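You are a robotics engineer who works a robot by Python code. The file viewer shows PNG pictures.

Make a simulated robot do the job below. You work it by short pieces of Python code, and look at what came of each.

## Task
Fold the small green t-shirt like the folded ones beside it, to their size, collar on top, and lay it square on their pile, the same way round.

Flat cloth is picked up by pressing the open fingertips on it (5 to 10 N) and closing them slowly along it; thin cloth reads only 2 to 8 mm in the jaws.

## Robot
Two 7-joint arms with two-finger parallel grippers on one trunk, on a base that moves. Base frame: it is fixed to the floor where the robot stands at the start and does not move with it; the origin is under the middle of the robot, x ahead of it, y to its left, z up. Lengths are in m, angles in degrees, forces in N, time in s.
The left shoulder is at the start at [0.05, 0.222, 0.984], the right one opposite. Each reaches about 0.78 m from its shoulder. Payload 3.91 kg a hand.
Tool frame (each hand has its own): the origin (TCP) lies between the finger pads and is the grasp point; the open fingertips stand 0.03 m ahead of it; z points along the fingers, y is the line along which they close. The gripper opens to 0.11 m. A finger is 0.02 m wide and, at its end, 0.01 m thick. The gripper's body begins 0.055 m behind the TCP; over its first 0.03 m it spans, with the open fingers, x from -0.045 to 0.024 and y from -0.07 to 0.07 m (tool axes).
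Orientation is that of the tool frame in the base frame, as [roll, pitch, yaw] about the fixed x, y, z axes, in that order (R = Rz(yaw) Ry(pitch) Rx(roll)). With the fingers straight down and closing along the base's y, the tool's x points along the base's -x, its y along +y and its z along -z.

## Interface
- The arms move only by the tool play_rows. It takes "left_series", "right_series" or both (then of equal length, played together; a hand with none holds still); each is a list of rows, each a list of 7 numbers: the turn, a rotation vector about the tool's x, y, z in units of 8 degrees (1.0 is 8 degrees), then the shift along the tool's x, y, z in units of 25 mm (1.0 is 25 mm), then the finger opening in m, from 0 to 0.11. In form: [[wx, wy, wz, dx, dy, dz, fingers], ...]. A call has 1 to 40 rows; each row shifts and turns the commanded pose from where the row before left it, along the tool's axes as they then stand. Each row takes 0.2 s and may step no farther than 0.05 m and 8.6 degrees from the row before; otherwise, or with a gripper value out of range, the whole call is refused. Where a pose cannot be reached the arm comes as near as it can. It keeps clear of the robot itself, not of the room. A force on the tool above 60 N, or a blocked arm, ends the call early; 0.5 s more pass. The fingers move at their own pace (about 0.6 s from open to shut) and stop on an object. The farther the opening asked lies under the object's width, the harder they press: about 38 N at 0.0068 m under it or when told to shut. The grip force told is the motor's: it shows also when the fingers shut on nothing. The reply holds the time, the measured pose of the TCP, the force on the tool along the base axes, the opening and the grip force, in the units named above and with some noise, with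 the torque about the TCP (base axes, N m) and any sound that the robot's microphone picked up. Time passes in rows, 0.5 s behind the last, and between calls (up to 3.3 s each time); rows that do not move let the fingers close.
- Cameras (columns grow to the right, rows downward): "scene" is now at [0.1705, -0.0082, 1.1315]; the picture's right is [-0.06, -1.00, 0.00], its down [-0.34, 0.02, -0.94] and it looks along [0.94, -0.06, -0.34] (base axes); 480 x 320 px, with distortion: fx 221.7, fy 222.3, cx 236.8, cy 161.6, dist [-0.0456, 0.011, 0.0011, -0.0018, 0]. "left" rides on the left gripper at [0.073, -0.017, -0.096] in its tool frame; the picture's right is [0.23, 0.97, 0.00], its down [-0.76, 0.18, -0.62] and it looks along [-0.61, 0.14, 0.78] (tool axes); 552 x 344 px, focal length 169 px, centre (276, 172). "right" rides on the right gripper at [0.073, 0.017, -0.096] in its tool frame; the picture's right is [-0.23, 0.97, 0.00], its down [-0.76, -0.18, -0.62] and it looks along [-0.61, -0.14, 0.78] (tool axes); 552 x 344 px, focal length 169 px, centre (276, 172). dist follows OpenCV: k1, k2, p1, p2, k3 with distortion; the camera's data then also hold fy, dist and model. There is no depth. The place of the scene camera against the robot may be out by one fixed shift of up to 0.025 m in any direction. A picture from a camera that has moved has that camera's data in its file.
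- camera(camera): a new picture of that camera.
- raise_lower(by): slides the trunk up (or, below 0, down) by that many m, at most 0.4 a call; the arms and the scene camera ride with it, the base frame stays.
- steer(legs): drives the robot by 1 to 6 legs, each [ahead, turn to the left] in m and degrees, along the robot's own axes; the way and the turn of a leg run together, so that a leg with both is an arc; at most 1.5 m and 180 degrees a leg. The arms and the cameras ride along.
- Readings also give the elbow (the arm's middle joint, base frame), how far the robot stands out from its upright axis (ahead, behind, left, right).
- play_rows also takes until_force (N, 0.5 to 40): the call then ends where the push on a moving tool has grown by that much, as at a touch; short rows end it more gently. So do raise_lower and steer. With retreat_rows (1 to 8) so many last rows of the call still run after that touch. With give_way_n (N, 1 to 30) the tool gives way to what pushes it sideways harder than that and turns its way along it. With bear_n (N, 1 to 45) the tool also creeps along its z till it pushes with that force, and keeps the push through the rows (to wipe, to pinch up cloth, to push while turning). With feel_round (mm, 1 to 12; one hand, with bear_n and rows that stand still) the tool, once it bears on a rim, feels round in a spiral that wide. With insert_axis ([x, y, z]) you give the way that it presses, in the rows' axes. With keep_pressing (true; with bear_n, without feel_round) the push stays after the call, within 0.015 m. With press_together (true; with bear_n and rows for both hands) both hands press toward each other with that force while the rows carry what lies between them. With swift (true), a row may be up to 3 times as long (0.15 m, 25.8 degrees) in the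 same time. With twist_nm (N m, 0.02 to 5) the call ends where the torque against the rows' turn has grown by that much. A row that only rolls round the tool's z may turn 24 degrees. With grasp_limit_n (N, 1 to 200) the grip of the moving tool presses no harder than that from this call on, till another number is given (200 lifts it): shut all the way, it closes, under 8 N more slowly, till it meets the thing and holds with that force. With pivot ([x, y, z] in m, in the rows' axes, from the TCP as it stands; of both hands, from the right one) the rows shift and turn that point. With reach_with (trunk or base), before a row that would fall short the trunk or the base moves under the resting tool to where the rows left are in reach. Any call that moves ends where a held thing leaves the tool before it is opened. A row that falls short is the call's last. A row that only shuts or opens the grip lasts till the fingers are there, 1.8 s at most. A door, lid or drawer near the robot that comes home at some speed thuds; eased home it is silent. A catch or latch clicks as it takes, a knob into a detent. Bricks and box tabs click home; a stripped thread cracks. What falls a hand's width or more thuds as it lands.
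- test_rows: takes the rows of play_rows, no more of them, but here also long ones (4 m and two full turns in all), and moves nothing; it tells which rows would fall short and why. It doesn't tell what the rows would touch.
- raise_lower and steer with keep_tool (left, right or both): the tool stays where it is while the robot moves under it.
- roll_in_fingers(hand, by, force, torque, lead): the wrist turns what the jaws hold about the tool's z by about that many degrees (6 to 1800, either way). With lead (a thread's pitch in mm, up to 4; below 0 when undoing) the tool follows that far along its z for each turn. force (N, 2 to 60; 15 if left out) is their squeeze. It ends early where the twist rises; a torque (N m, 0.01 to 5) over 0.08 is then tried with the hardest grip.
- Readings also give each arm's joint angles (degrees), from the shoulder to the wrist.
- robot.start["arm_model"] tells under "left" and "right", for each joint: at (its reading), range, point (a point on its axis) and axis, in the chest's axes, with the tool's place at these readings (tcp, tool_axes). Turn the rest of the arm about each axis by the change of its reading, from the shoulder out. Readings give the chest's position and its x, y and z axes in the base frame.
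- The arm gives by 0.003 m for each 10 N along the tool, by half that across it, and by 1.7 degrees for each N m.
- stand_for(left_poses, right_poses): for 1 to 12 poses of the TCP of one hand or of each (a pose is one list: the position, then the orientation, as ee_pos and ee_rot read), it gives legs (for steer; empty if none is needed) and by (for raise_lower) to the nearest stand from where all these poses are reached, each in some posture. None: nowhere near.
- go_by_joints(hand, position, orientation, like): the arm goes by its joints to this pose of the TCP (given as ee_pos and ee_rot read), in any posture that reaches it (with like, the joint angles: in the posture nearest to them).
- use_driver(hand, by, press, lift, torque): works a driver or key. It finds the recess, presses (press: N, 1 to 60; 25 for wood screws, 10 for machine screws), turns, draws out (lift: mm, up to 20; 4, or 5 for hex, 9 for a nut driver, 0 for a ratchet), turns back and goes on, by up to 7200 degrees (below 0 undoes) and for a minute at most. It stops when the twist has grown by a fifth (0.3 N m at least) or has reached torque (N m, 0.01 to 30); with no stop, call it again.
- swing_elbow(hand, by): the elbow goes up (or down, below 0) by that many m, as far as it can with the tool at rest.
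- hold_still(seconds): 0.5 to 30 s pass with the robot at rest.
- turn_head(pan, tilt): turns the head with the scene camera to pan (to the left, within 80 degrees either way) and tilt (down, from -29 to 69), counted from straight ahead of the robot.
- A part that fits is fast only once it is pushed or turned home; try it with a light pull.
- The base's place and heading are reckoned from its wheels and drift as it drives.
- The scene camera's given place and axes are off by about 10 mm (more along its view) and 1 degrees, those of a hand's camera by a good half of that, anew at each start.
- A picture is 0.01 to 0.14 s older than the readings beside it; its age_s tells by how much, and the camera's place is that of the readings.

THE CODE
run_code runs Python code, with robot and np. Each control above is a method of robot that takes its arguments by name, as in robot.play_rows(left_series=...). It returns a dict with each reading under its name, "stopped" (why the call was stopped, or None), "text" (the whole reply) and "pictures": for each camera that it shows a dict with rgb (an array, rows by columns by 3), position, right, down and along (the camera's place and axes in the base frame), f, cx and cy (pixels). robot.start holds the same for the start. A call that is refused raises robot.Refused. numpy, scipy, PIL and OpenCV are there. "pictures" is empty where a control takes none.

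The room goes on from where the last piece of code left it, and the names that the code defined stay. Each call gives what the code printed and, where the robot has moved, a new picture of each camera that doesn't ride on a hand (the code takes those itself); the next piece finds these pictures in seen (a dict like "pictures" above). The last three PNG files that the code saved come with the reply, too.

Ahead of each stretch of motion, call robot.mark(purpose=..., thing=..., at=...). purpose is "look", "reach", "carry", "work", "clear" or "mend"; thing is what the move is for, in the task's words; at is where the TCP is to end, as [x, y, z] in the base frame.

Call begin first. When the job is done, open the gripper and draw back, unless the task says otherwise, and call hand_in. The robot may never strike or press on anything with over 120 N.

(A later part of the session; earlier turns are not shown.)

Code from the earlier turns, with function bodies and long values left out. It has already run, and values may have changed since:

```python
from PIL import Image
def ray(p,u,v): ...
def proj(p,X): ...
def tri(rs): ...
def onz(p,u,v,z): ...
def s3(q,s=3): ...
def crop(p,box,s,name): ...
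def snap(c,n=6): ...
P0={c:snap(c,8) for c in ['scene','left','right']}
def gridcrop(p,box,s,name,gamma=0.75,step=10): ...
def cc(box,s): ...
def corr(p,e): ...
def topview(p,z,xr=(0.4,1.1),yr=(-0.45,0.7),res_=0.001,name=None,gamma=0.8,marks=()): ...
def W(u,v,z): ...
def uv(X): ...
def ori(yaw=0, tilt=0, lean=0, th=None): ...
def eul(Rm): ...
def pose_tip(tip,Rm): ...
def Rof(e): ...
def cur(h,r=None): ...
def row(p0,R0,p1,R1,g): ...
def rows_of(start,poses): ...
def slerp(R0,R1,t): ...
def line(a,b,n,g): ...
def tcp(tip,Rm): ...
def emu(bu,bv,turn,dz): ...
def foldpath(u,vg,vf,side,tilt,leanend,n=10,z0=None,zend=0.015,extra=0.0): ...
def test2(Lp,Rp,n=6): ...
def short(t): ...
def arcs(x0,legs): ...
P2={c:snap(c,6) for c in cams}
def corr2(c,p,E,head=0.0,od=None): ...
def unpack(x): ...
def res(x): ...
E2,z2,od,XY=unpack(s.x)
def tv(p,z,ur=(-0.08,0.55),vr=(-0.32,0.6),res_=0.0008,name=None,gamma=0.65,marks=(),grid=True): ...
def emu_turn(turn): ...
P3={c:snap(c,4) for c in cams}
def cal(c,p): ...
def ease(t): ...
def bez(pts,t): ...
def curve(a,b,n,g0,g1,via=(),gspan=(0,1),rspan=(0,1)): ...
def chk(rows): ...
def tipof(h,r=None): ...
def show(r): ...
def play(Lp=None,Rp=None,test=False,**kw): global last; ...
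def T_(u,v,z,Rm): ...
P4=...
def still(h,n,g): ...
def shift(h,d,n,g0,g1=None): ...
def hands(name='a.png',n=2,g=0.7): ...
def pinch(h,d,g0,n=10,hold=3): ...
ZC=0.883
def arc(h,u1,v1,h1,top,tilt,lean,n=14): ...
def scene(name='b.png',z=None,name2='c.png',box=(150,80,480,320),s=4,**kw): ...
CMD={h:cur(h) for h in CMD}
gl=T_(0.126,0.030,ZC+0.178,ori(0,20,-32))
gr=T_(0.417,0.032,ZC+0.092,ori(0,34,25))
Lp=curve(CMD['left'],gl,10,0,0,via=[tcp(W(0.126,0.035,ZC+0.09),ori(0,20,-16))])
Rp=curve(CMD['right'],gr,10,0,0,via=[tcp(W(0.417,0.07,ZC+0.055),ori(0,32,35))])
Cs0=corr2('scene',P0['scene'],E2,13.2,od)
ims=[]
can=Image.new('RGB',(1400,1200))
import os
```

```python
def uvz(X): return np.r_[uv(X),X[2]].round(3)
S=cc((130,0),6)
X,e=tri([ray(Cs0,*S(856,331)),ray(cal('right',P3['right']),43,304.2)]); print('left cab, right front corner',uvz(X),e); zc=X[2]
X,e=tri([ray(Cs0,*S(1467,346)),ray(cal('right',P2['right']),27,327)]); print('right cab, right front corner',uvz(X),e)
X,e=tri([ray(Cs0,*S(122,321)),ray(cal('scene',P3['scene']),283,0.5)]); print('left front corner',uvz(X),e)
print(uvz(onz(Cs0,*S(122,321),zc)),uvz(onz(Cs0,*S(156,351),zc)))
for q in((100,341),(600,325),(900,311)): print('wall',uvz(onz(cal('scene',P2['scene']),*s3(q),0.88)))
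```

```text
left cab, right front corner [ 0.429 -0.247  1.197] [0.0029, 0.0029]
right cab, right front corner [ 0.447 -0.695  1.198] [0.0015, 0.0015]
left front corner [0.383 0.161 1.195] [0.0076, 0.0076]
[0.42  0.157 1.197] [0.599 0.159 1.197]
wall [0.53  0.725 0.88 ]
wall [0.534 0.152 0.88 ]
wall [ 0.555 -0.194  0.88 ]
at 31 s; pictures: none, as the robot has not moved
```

```python
def keypath(keys,n,g=0.0):
    # keys: (s,u,v,h,tilt,lean), smooth monotone interpolation
    from scipy.interpolate import PchipInterpolator
    k=np.array(keys,float); f=PchipInterpolator(k[:,0],k[:,1:],axis=0); out=[]
    for t in np.arange(1,n+1)/n:
        u,v,h,ti,le=f(ease(t)); Rm=ori(0,ti,le); out.append((tcp(W(u,v,ZC+h),Rm),Rm,g))
    return out
UN,UF=0.088,0.378; DH=0.086
upL=keypath([(0,0.126,0.030,0.178,20,-32),(0.5,0.100,0.14,0.335,36,-15),(1,UN,0.295,0.468,50,0)],16)
upR=keypath([(0,0.417,0.032,0.092,34,25),(0.5,0.390,0.14,0.335-DH,44,45),(1,UF,0.295,0.468-DH,45,62)],16)
dnL=keypath([(0,UN,0.295,0.468,50,0),(0.5,UN,0.105,0.285,36,-12),(1,UN,-0.07,0.118,20,-25)],16)
dnR=keypath([(0,UF,0.295,0.468-DH,45,62),(0.5,UF,0.105,0.285-DH,42,35),(1,UF,-0.07,0.118-DH,32,0)],16)
enL=keypath([(0,UN,-0.07,0.118,20,-25),(0.5,UN,-0.005,0.08,20,-35),(1,UN,0.035,0.018,20,-45)],8)
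enR=keypath([(0,UF,-0.07,0.118-DH,32,0),(0.5,UF,-0.06,0.03,31,-22),(1,UF,-0.05,0.024,30,-45)],8)
play(upL+dnL+enL,upR+dnR+enR,test=True)
```

```text
{'left_series': (np.float64(0.0396), np.float64(3.54)), 'right_series': (np.float64(0.0388), np.float64(7.17))} every row is in reach
at 31 s; pictures: scene
```

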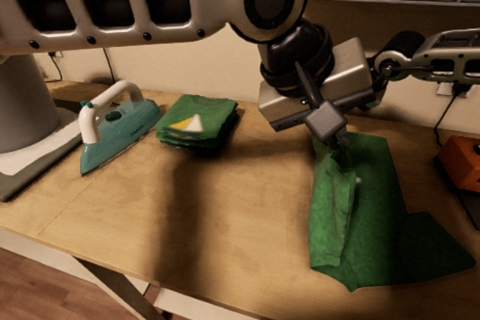

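```python
robot.mark(purpose='work',thing='turn the small green t-shirt face down',at=[float(a) for a in upL[-1][0]])
if play(upL,upR):
    Q={c:snap(c,2) for c in('left','right')}
    a_=np.vstack([Q[c]['rgb'] for c in Q]); Image.fromarray((255*(a_/255.)**.7).astype(np.uint8)).resize((1104,1376),Image.BICUBIC).save('a.png')
    c=scene('b.png',name2=None,box=(0,0,480,320),s=3)
```

```text
t 34.7 stopped None
left tip uvz [0.0913 0.2934 1.3519] F [0.2, -1.7, 0.0] gap 0.0032 grip 13.0 elbow [-0.25  0.46  1.34] q [134.2, 36.6, -80.4, 93.5, 98.3, -82.9, 39.9]
right tip uvz [0.3765 0.2932 1.2651] F [-1.2, -1.0, 1.8] gap 0.0036 grip 9.3 elbow [ 0.1  -0.1   1.28] q [114.3, 14.7, -98.8, 59.6, -111.5, 39.7, -64.9]
["left joints allow a turn about the tool's z of: [210.0, -130.0]", "right joints allow a turn about the tool's z of: [270.0, -110.0]"]
at 39 s; pictures: scene, a.png, b.png
```

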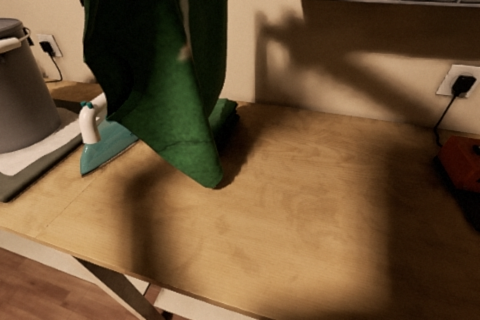

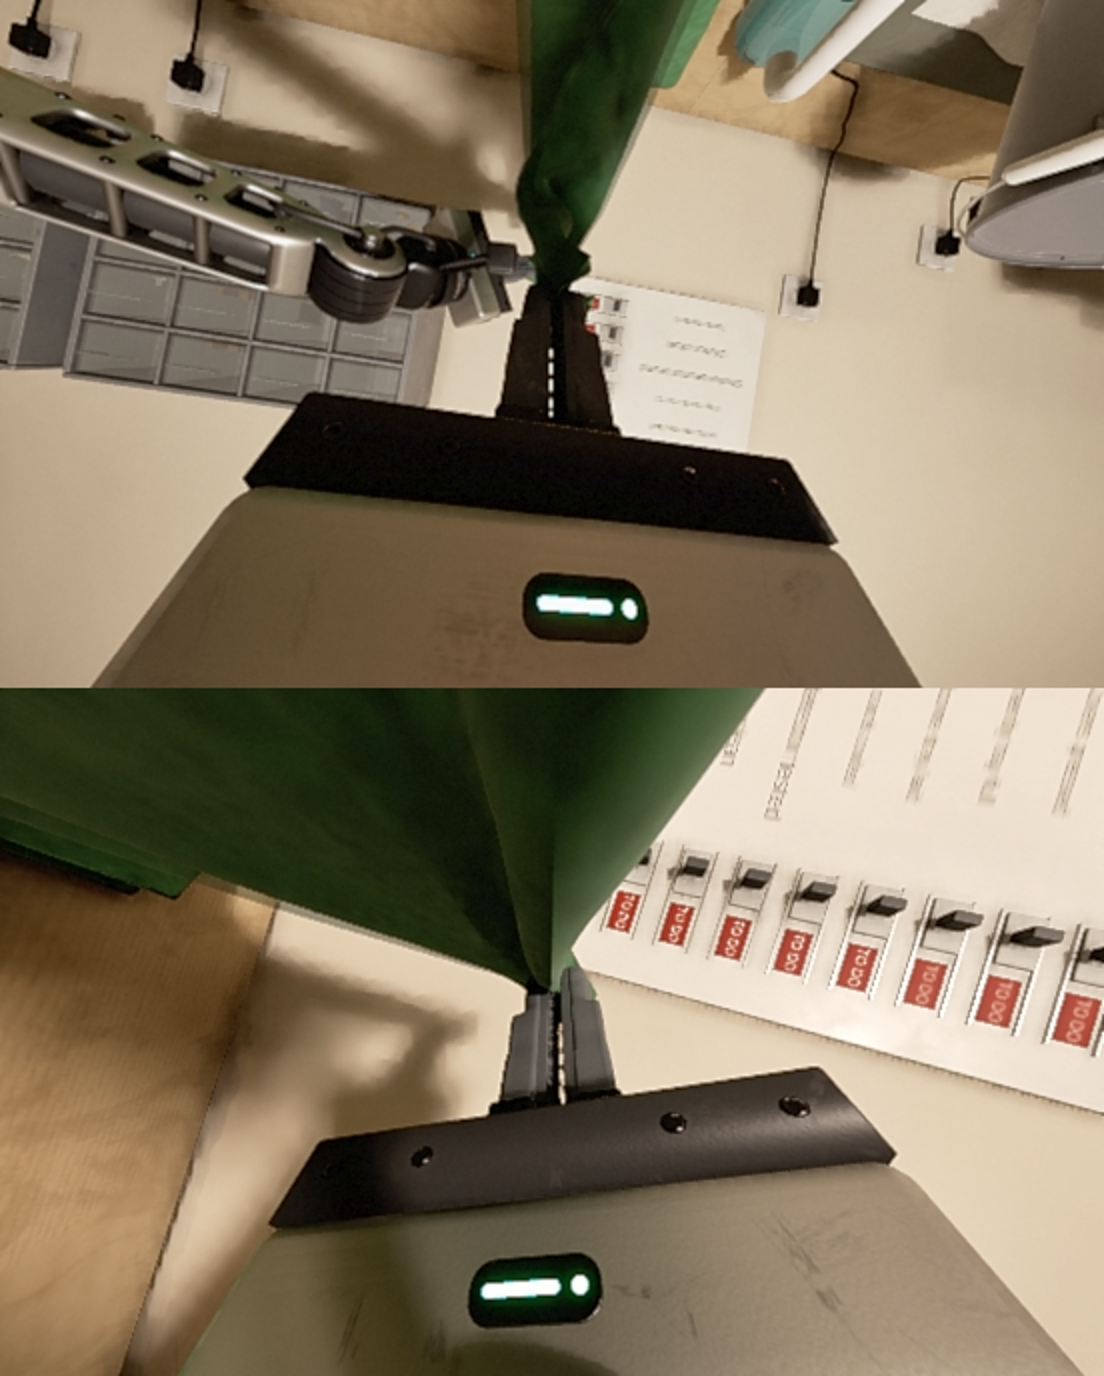

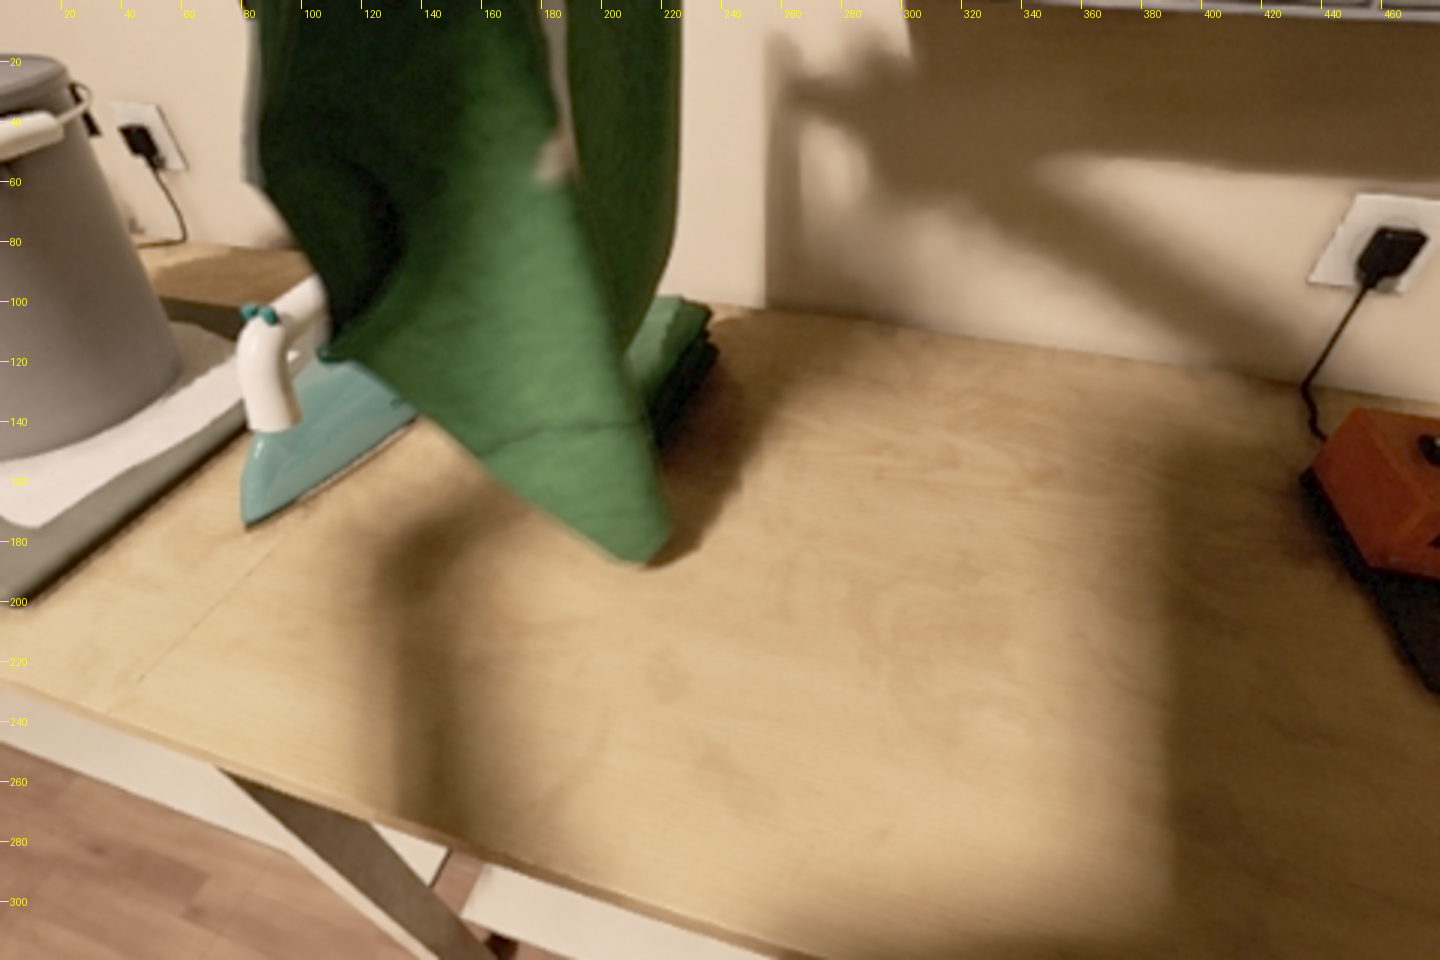

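```python
print([uvz(onz(c,212,188,z)) for z in (0.883,0.90,0.92)])
d1L=keypath([(0,UN,0.295,0.468,50,0),(0.3,UN,0.235,0.435,48,-3),(0.65,UN,0.14,0.395,44,-10),(1,UN,0.055,0.325,38,-18)],11)
d1R=keypath([(0,UF,0.295,0.468-DH,45,62),(0.3,UF,0.235,0.435-DH,46,55),(0.65,UF,0.14,0.395-DH,48,42),(1,UF,0.055,0.325-DH,45,30)],11)
robot.mark(purpose='work',thing='turn the small green t-shirt face down',at=[float(a) for a in d1L[-1][0]])
def both(name='a.png',n=2):
    Q={c:snap(c,n) for c in('left','right')}
    a_=np.vstack([Q[c]['rgb'] for c in Q]); Image.fromarray((255*(a_/255.)**.7).astype(np.uint8)).resize((1104,1376),Image.BICUBIC).save(name); return Q
if play(d1L,d1R):
    Q=both(); c=scene('b.png',box=(0,0,480,320),s=3)
```

```text
[array([0.131, 0.243, 0.883]), array([0.118, 0.236, 0.9  ]), array([0.102, 0.227, 0.92 ])]
t 42.7 stopped None
left tip uvz [0.0893 0.0539 1.2079] F [-0.7, -1.9, -0.2] gap 0.0032 grip 12.6 elbow [-0.15  0.37  1.35] q [127.5, 11.4, -83.7, 104.2, 96.2, -67.6, 83.6]
right tip uvz [0.3769 0.0536 1.1209] F [-2.7, -0.1, 1.4] gap 0.0032 grip 8.6 elbow [ 0.09 -0.28  1.26] q [119.5, 49.9, -113.0, 96.8, -112.5, 51.5, -84.9]
["left joints allow a turn about the tool's z of: [250.0, -90.0]", "right joints allow a turn about the tool's z of: [270.0, -90.0]"]
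at 44 s; pictures: scene, a.png, b.png, c.png
```

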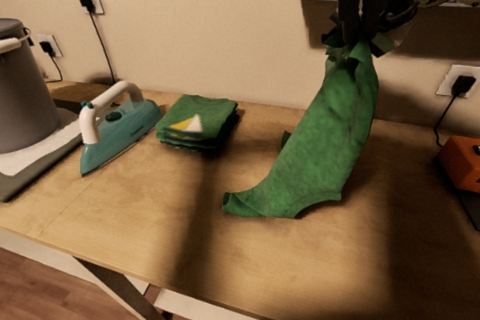

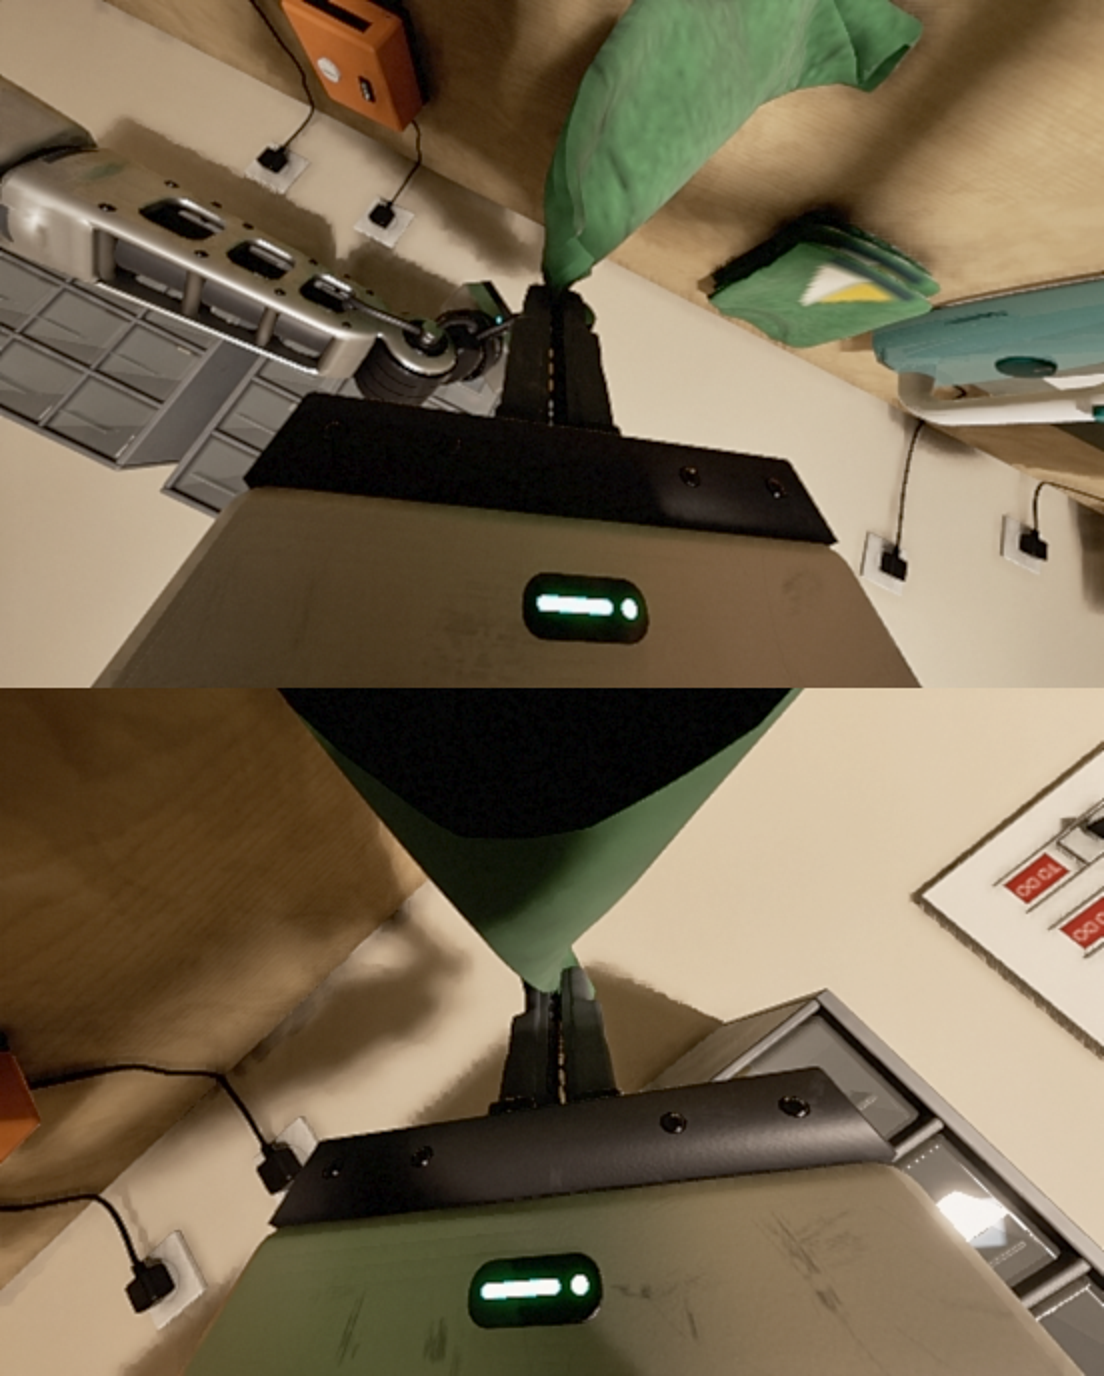

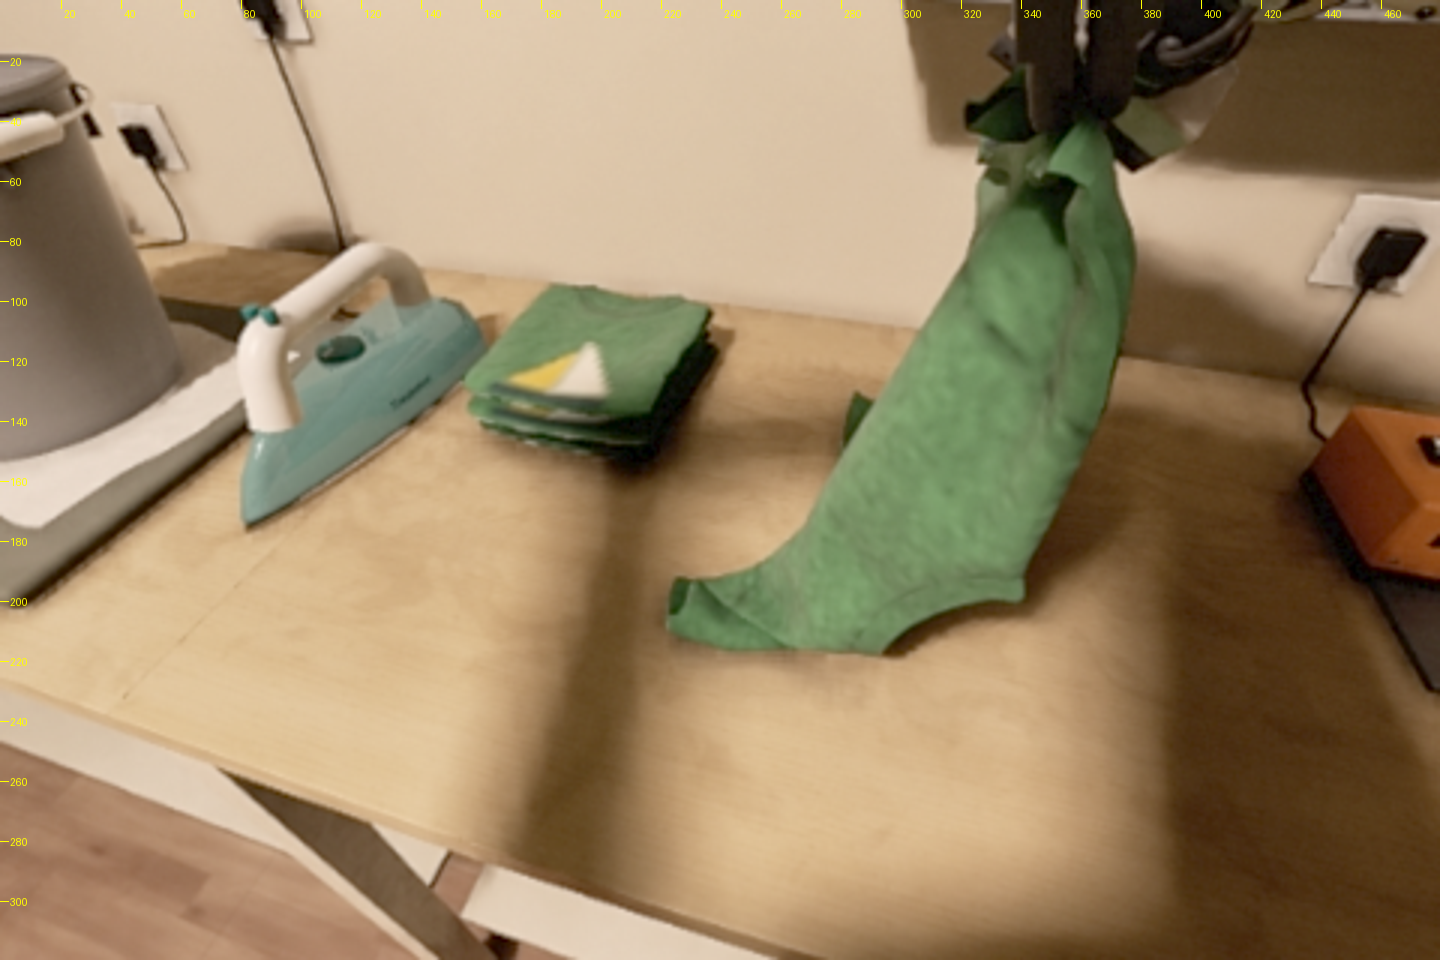

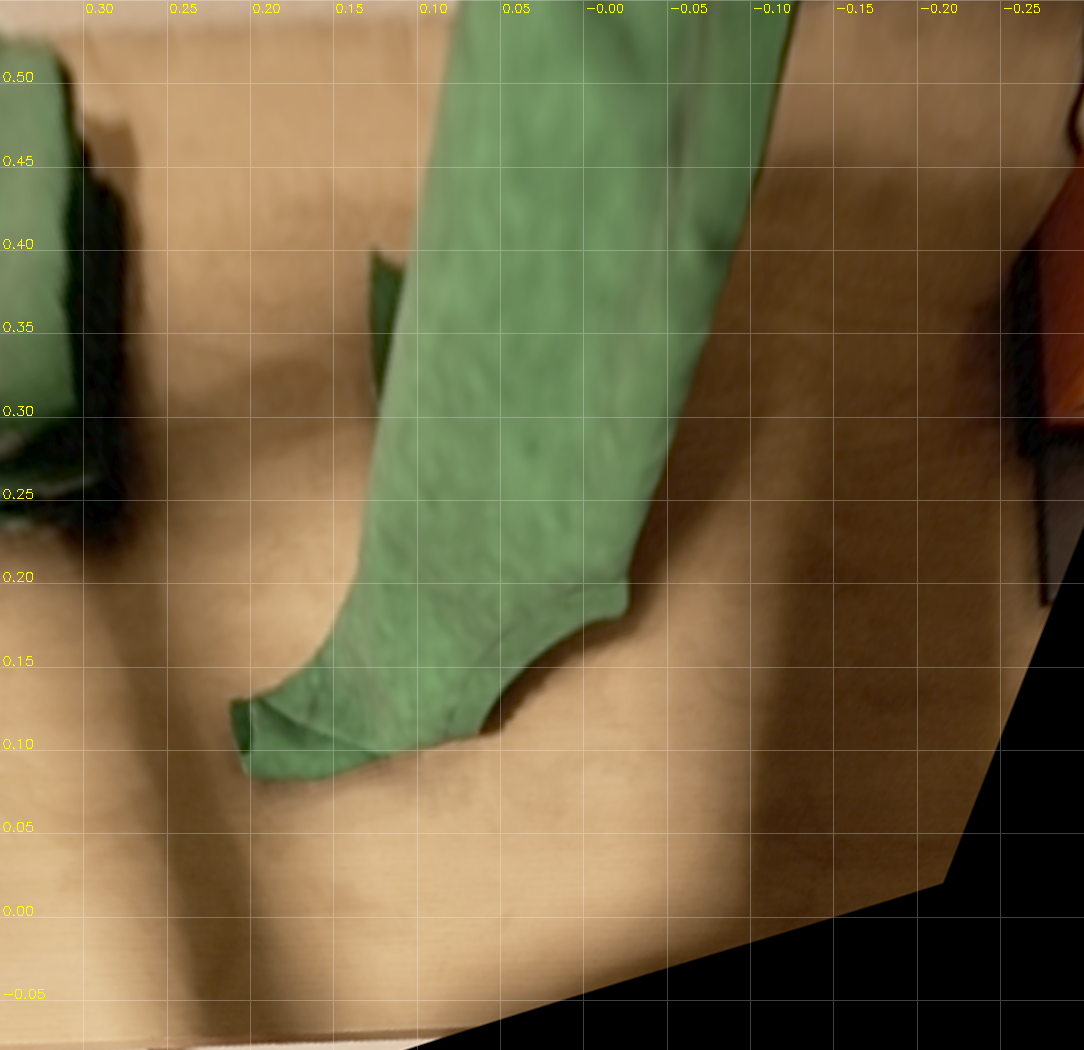

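```python
Q={k:snap(k,6) for k in('left','scene')}
gridcrop(Q['left'],(260,0,480,160),7,'a.png',gamma=0.8)
gridcrop(Q['scene'],(210,110,380,230),9,'b.png',gamma=0.8)
cl,cs=cal('left',Q['left']),cal('scene',Q['scene'])
print(uvz(cl['position']),uvz(cs['position']))
```

```text
[-0.052  0.056  1.268] [-0.152  0.09   1.254]
at 44 s; pictures: a.png, b.png
```

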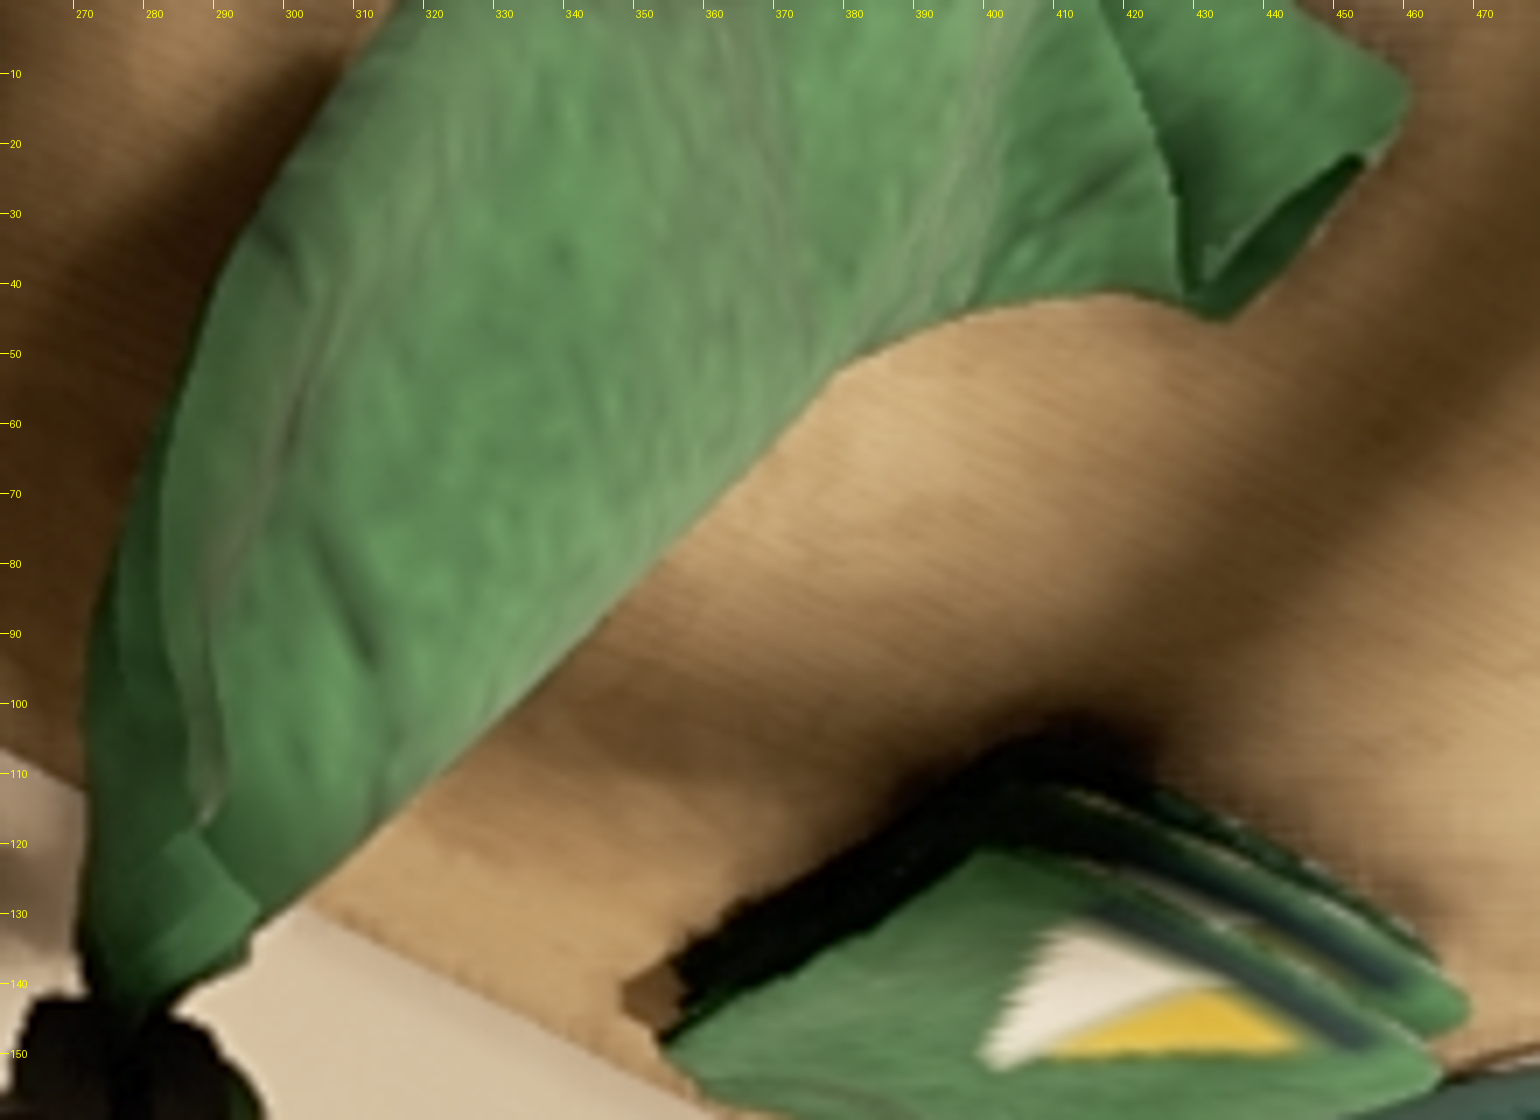

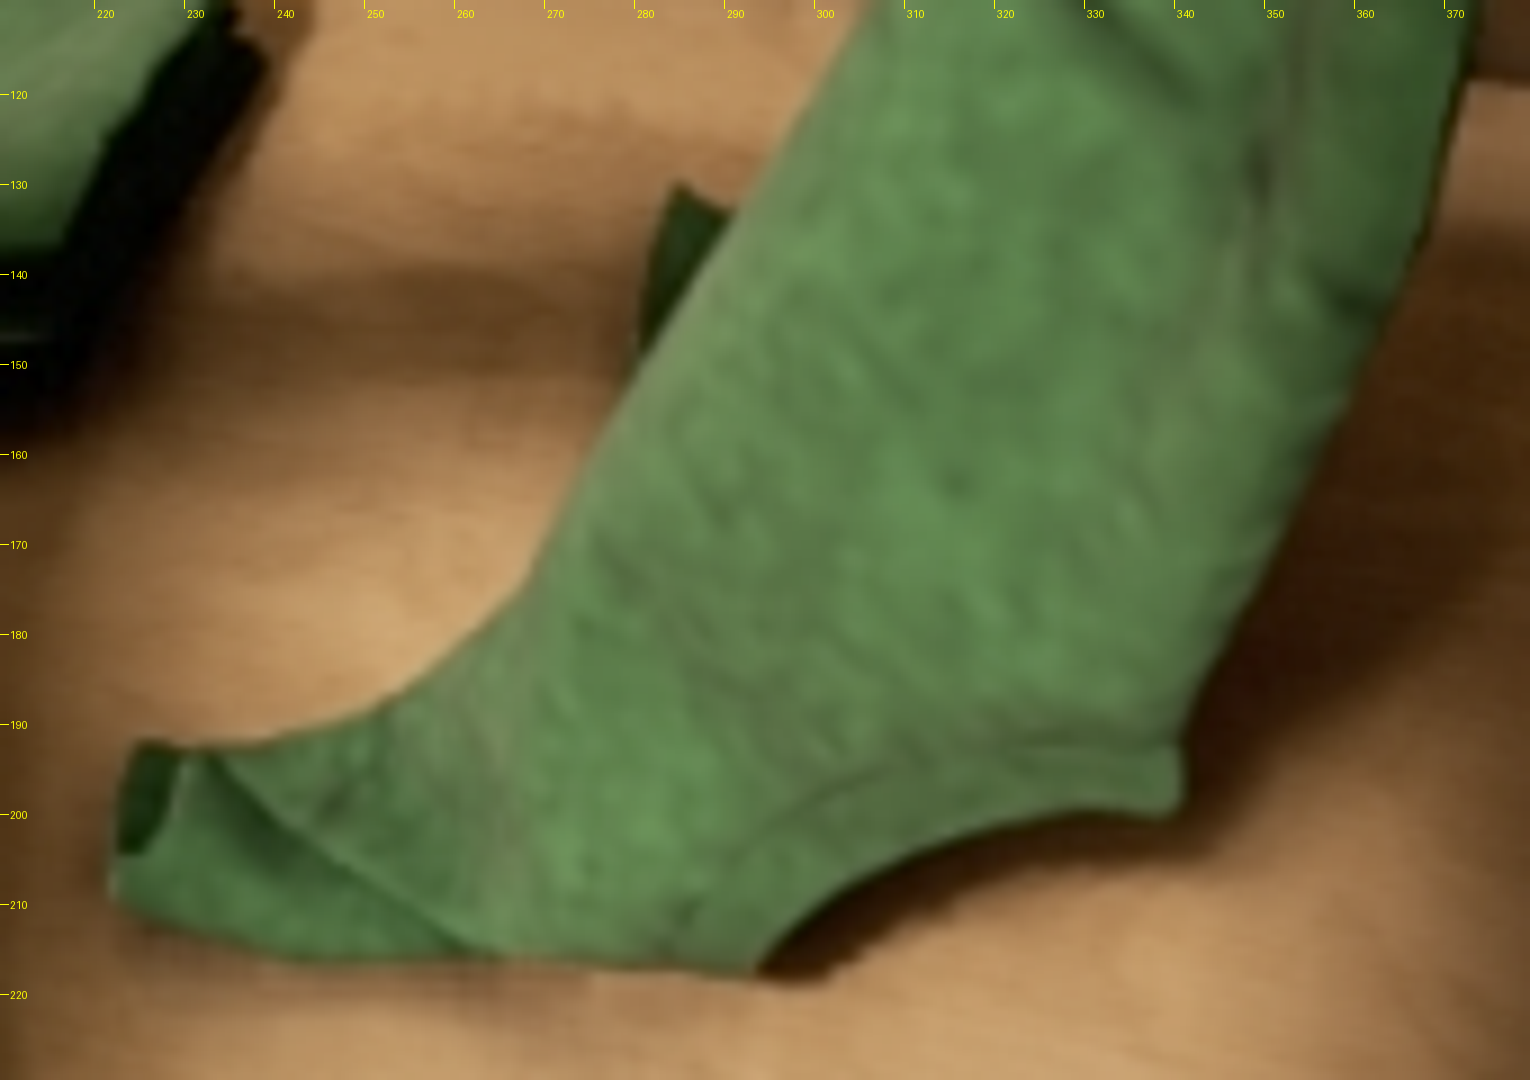

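```python
d2L=keypath([(0,UN,0.055,0.325,38,-18),(0.35,0.100,-0.03,0.255,30,-30),(0.7,0.116,-0.115,0.175,24,-42),(1,0.126,-0.175,0.11,20,-50)],13)
d2R=keypath([(0,UF,0.055,0.325-DH,45,30),(0.35,0.390,-0.02,0.178,40,15),(0.7,0.406,-0.085,0.105,35,2),(1,0.416,-0.13,0.048,32,-5)],13)
robot.mark(purpose='work',thing='turn the small green t-shirt face down',at=[float(a) for a in d2L[-1][0]])
if play(d2L,d2R):
    Q=both(); c=scene('b.png')
```

```text
t 46.8 stopped None
left tip uvz [ 0.1259 -0.1752  0.9921] F [0.7, -1.2, -1.0] gap 0.0032 grip 12.2 elbow [-0.05  0.25  1.17] q [92.7, -19.2, -99.6, 79.3, 79.9, -28.8, 92.3]
right tip uvz [ 0.416  -0.1304  0.9295] F [-0.4, -1.8, 0.9] gap 0.0032 grip 8.6 elbow [ 0.1 -0.3  1.2] q [106.3, 55.0, -124.1, 82.3, -109.3, 55.2, -120.1]
["left joints allow a turn about the tool's z of: [260.0, -90.0]", "right joints allow a turn about the tool's z of: [300.0, -50.0]"]
at 47 s; pictures: scene, a.png, b.png, c.png
```

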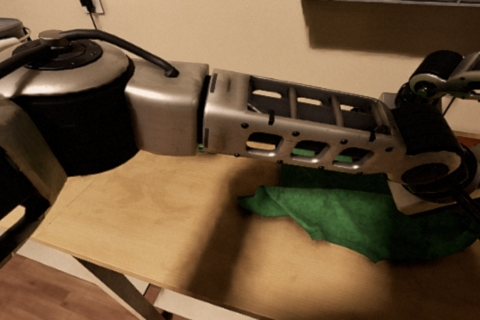

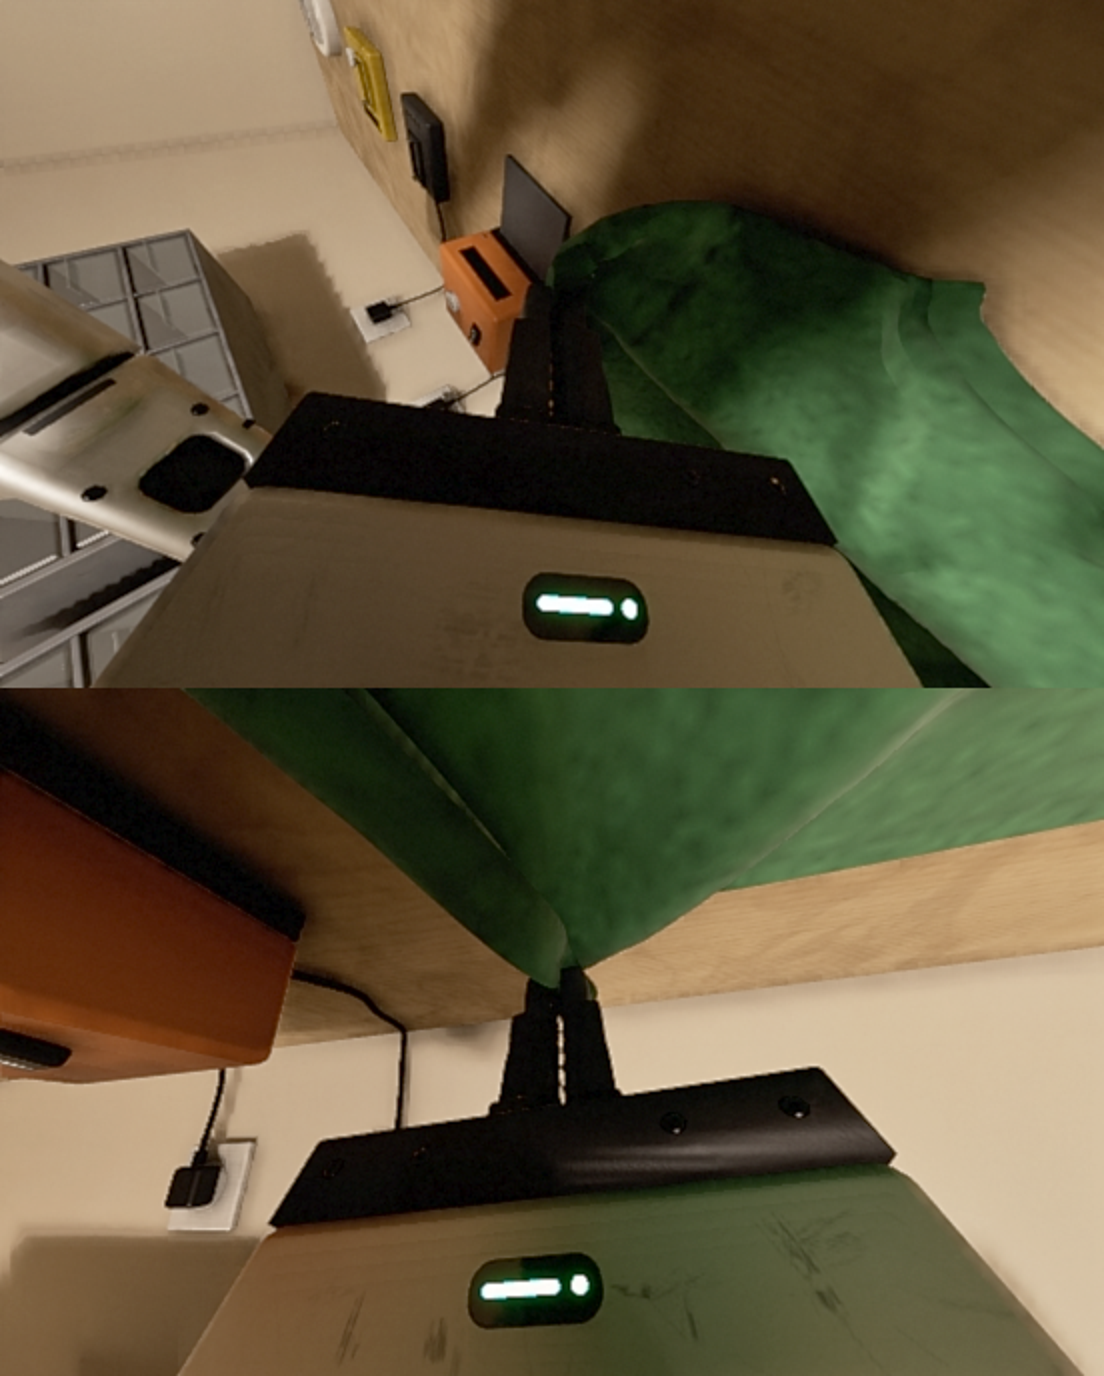

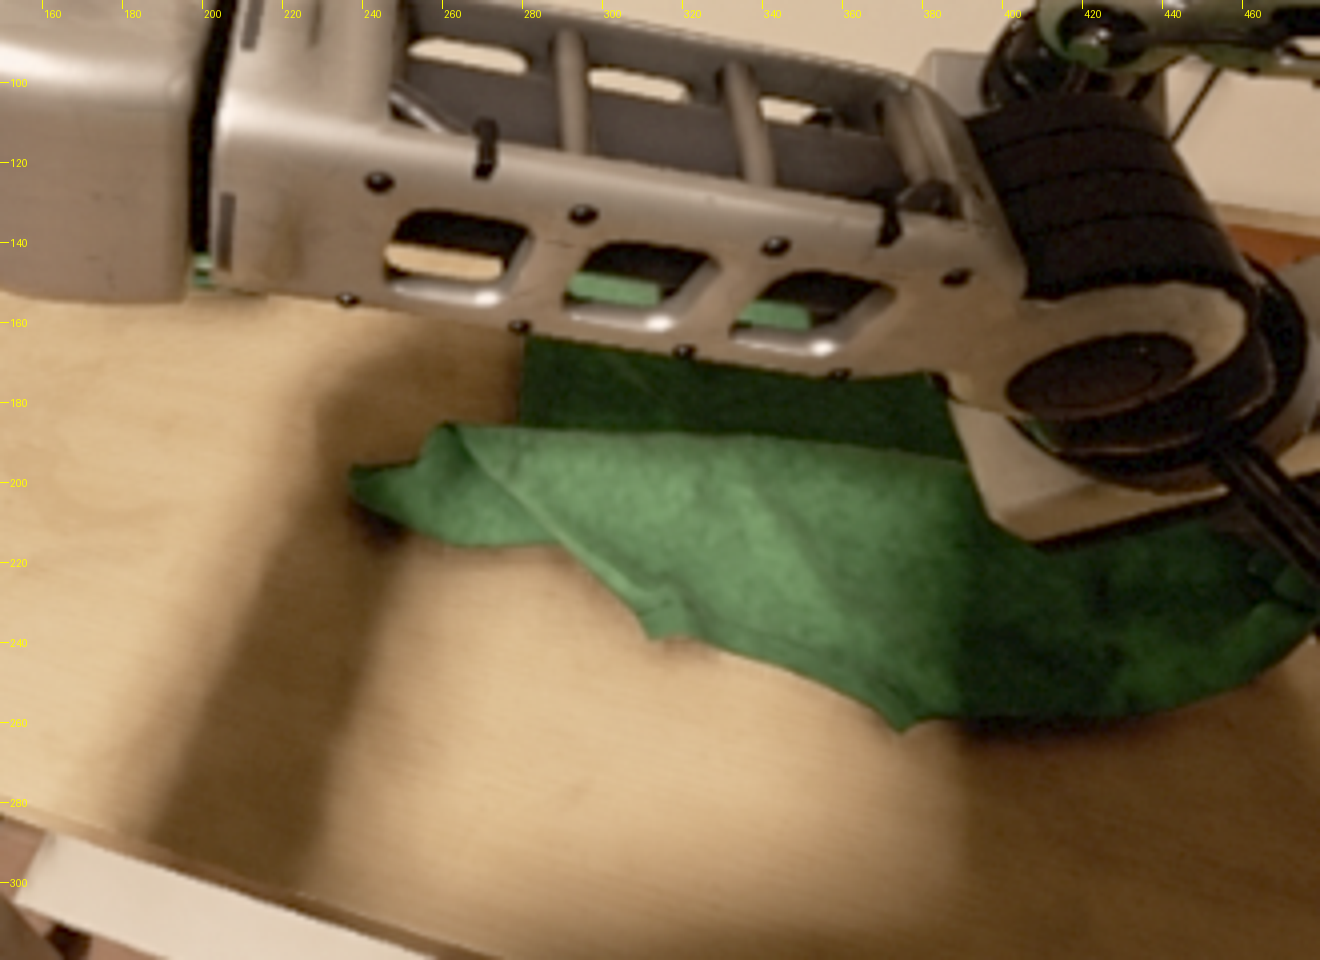

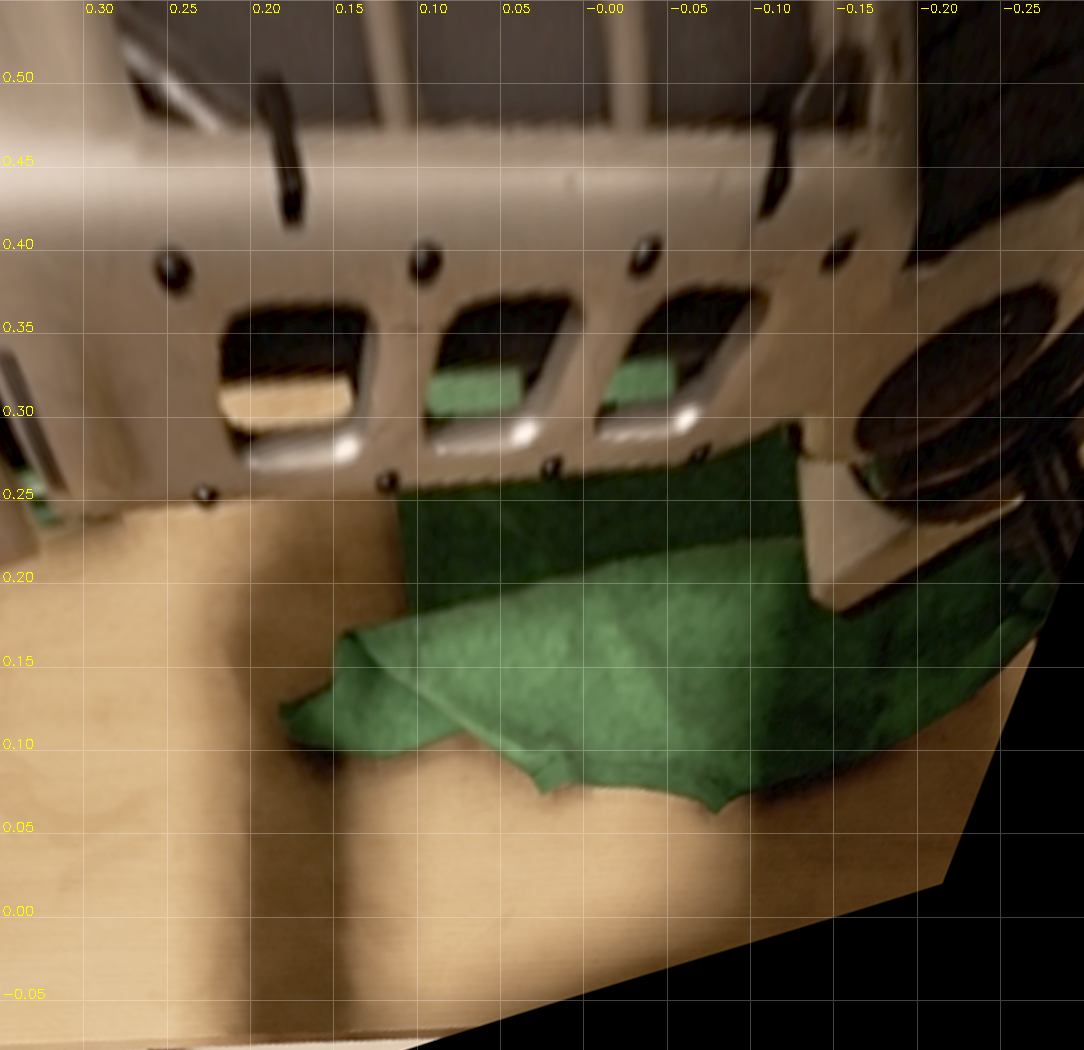

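```python
r_=robot.camera(camera='scene'); print(r_['text'][:300])
for turn in (24,16,12,6):
    T=emu_turn(turn)
    a=[(CMD['left'][0],CMD['left'][1],0.0)]; b=[(CMD['right'][0],CMD['right'][1],0.0)]
    lL=keypath([(0,0.126,-0.175,0.11,20,-50),(0.5,0.126,-0.222,0.065,18,-48),(1,0.126,-0.25,0.022,15,-45)],6)
    lR=keypath([(0,0.416,-0.13,0.048,32,-5),(0.5,0.416,-0.152,0.03,32,-8),(1,0.416,-0.166,0.012,32,-10)],6)
    Lp=line(CMD['left'],T(a)[0][:2],4,0.0)+T(lL); Rp=line(CMD['right'],T(b)[0][:2],4,0.0)+T(lR)
    print(turn,short(robot.test_rows(left_series=rows_of(CMD['left'],Lp),right_series=rows_of(CMD['right'],Rp))['text']))
Q={k:snap(k,4) for k in('left','right')}
tv(cal('right',Q['right']),ZC,ur=(0.25,0.56),vr=(-0.35,0.2),res_=0.0005,name='a.png')
tv(cal('left',Q['left']),ZC,ur=(-0.06,0.35),vr=(-0.35,0.2),res_=0.0005,name='b.png');
```

```text
taken
24 [('left', '6, 7, 8, 9, 10', 'joint 2 at its end (1 is at the shoulder)', '0.004', '0.0')]
16 [('left', '9, 10', 'joint 2 at its end (1 is at the shoulder)', '0.01', '1.0')]
12 every row is in reach
6 every row is in reach
at 47 s; pictures: scene, a.png, b.png
```

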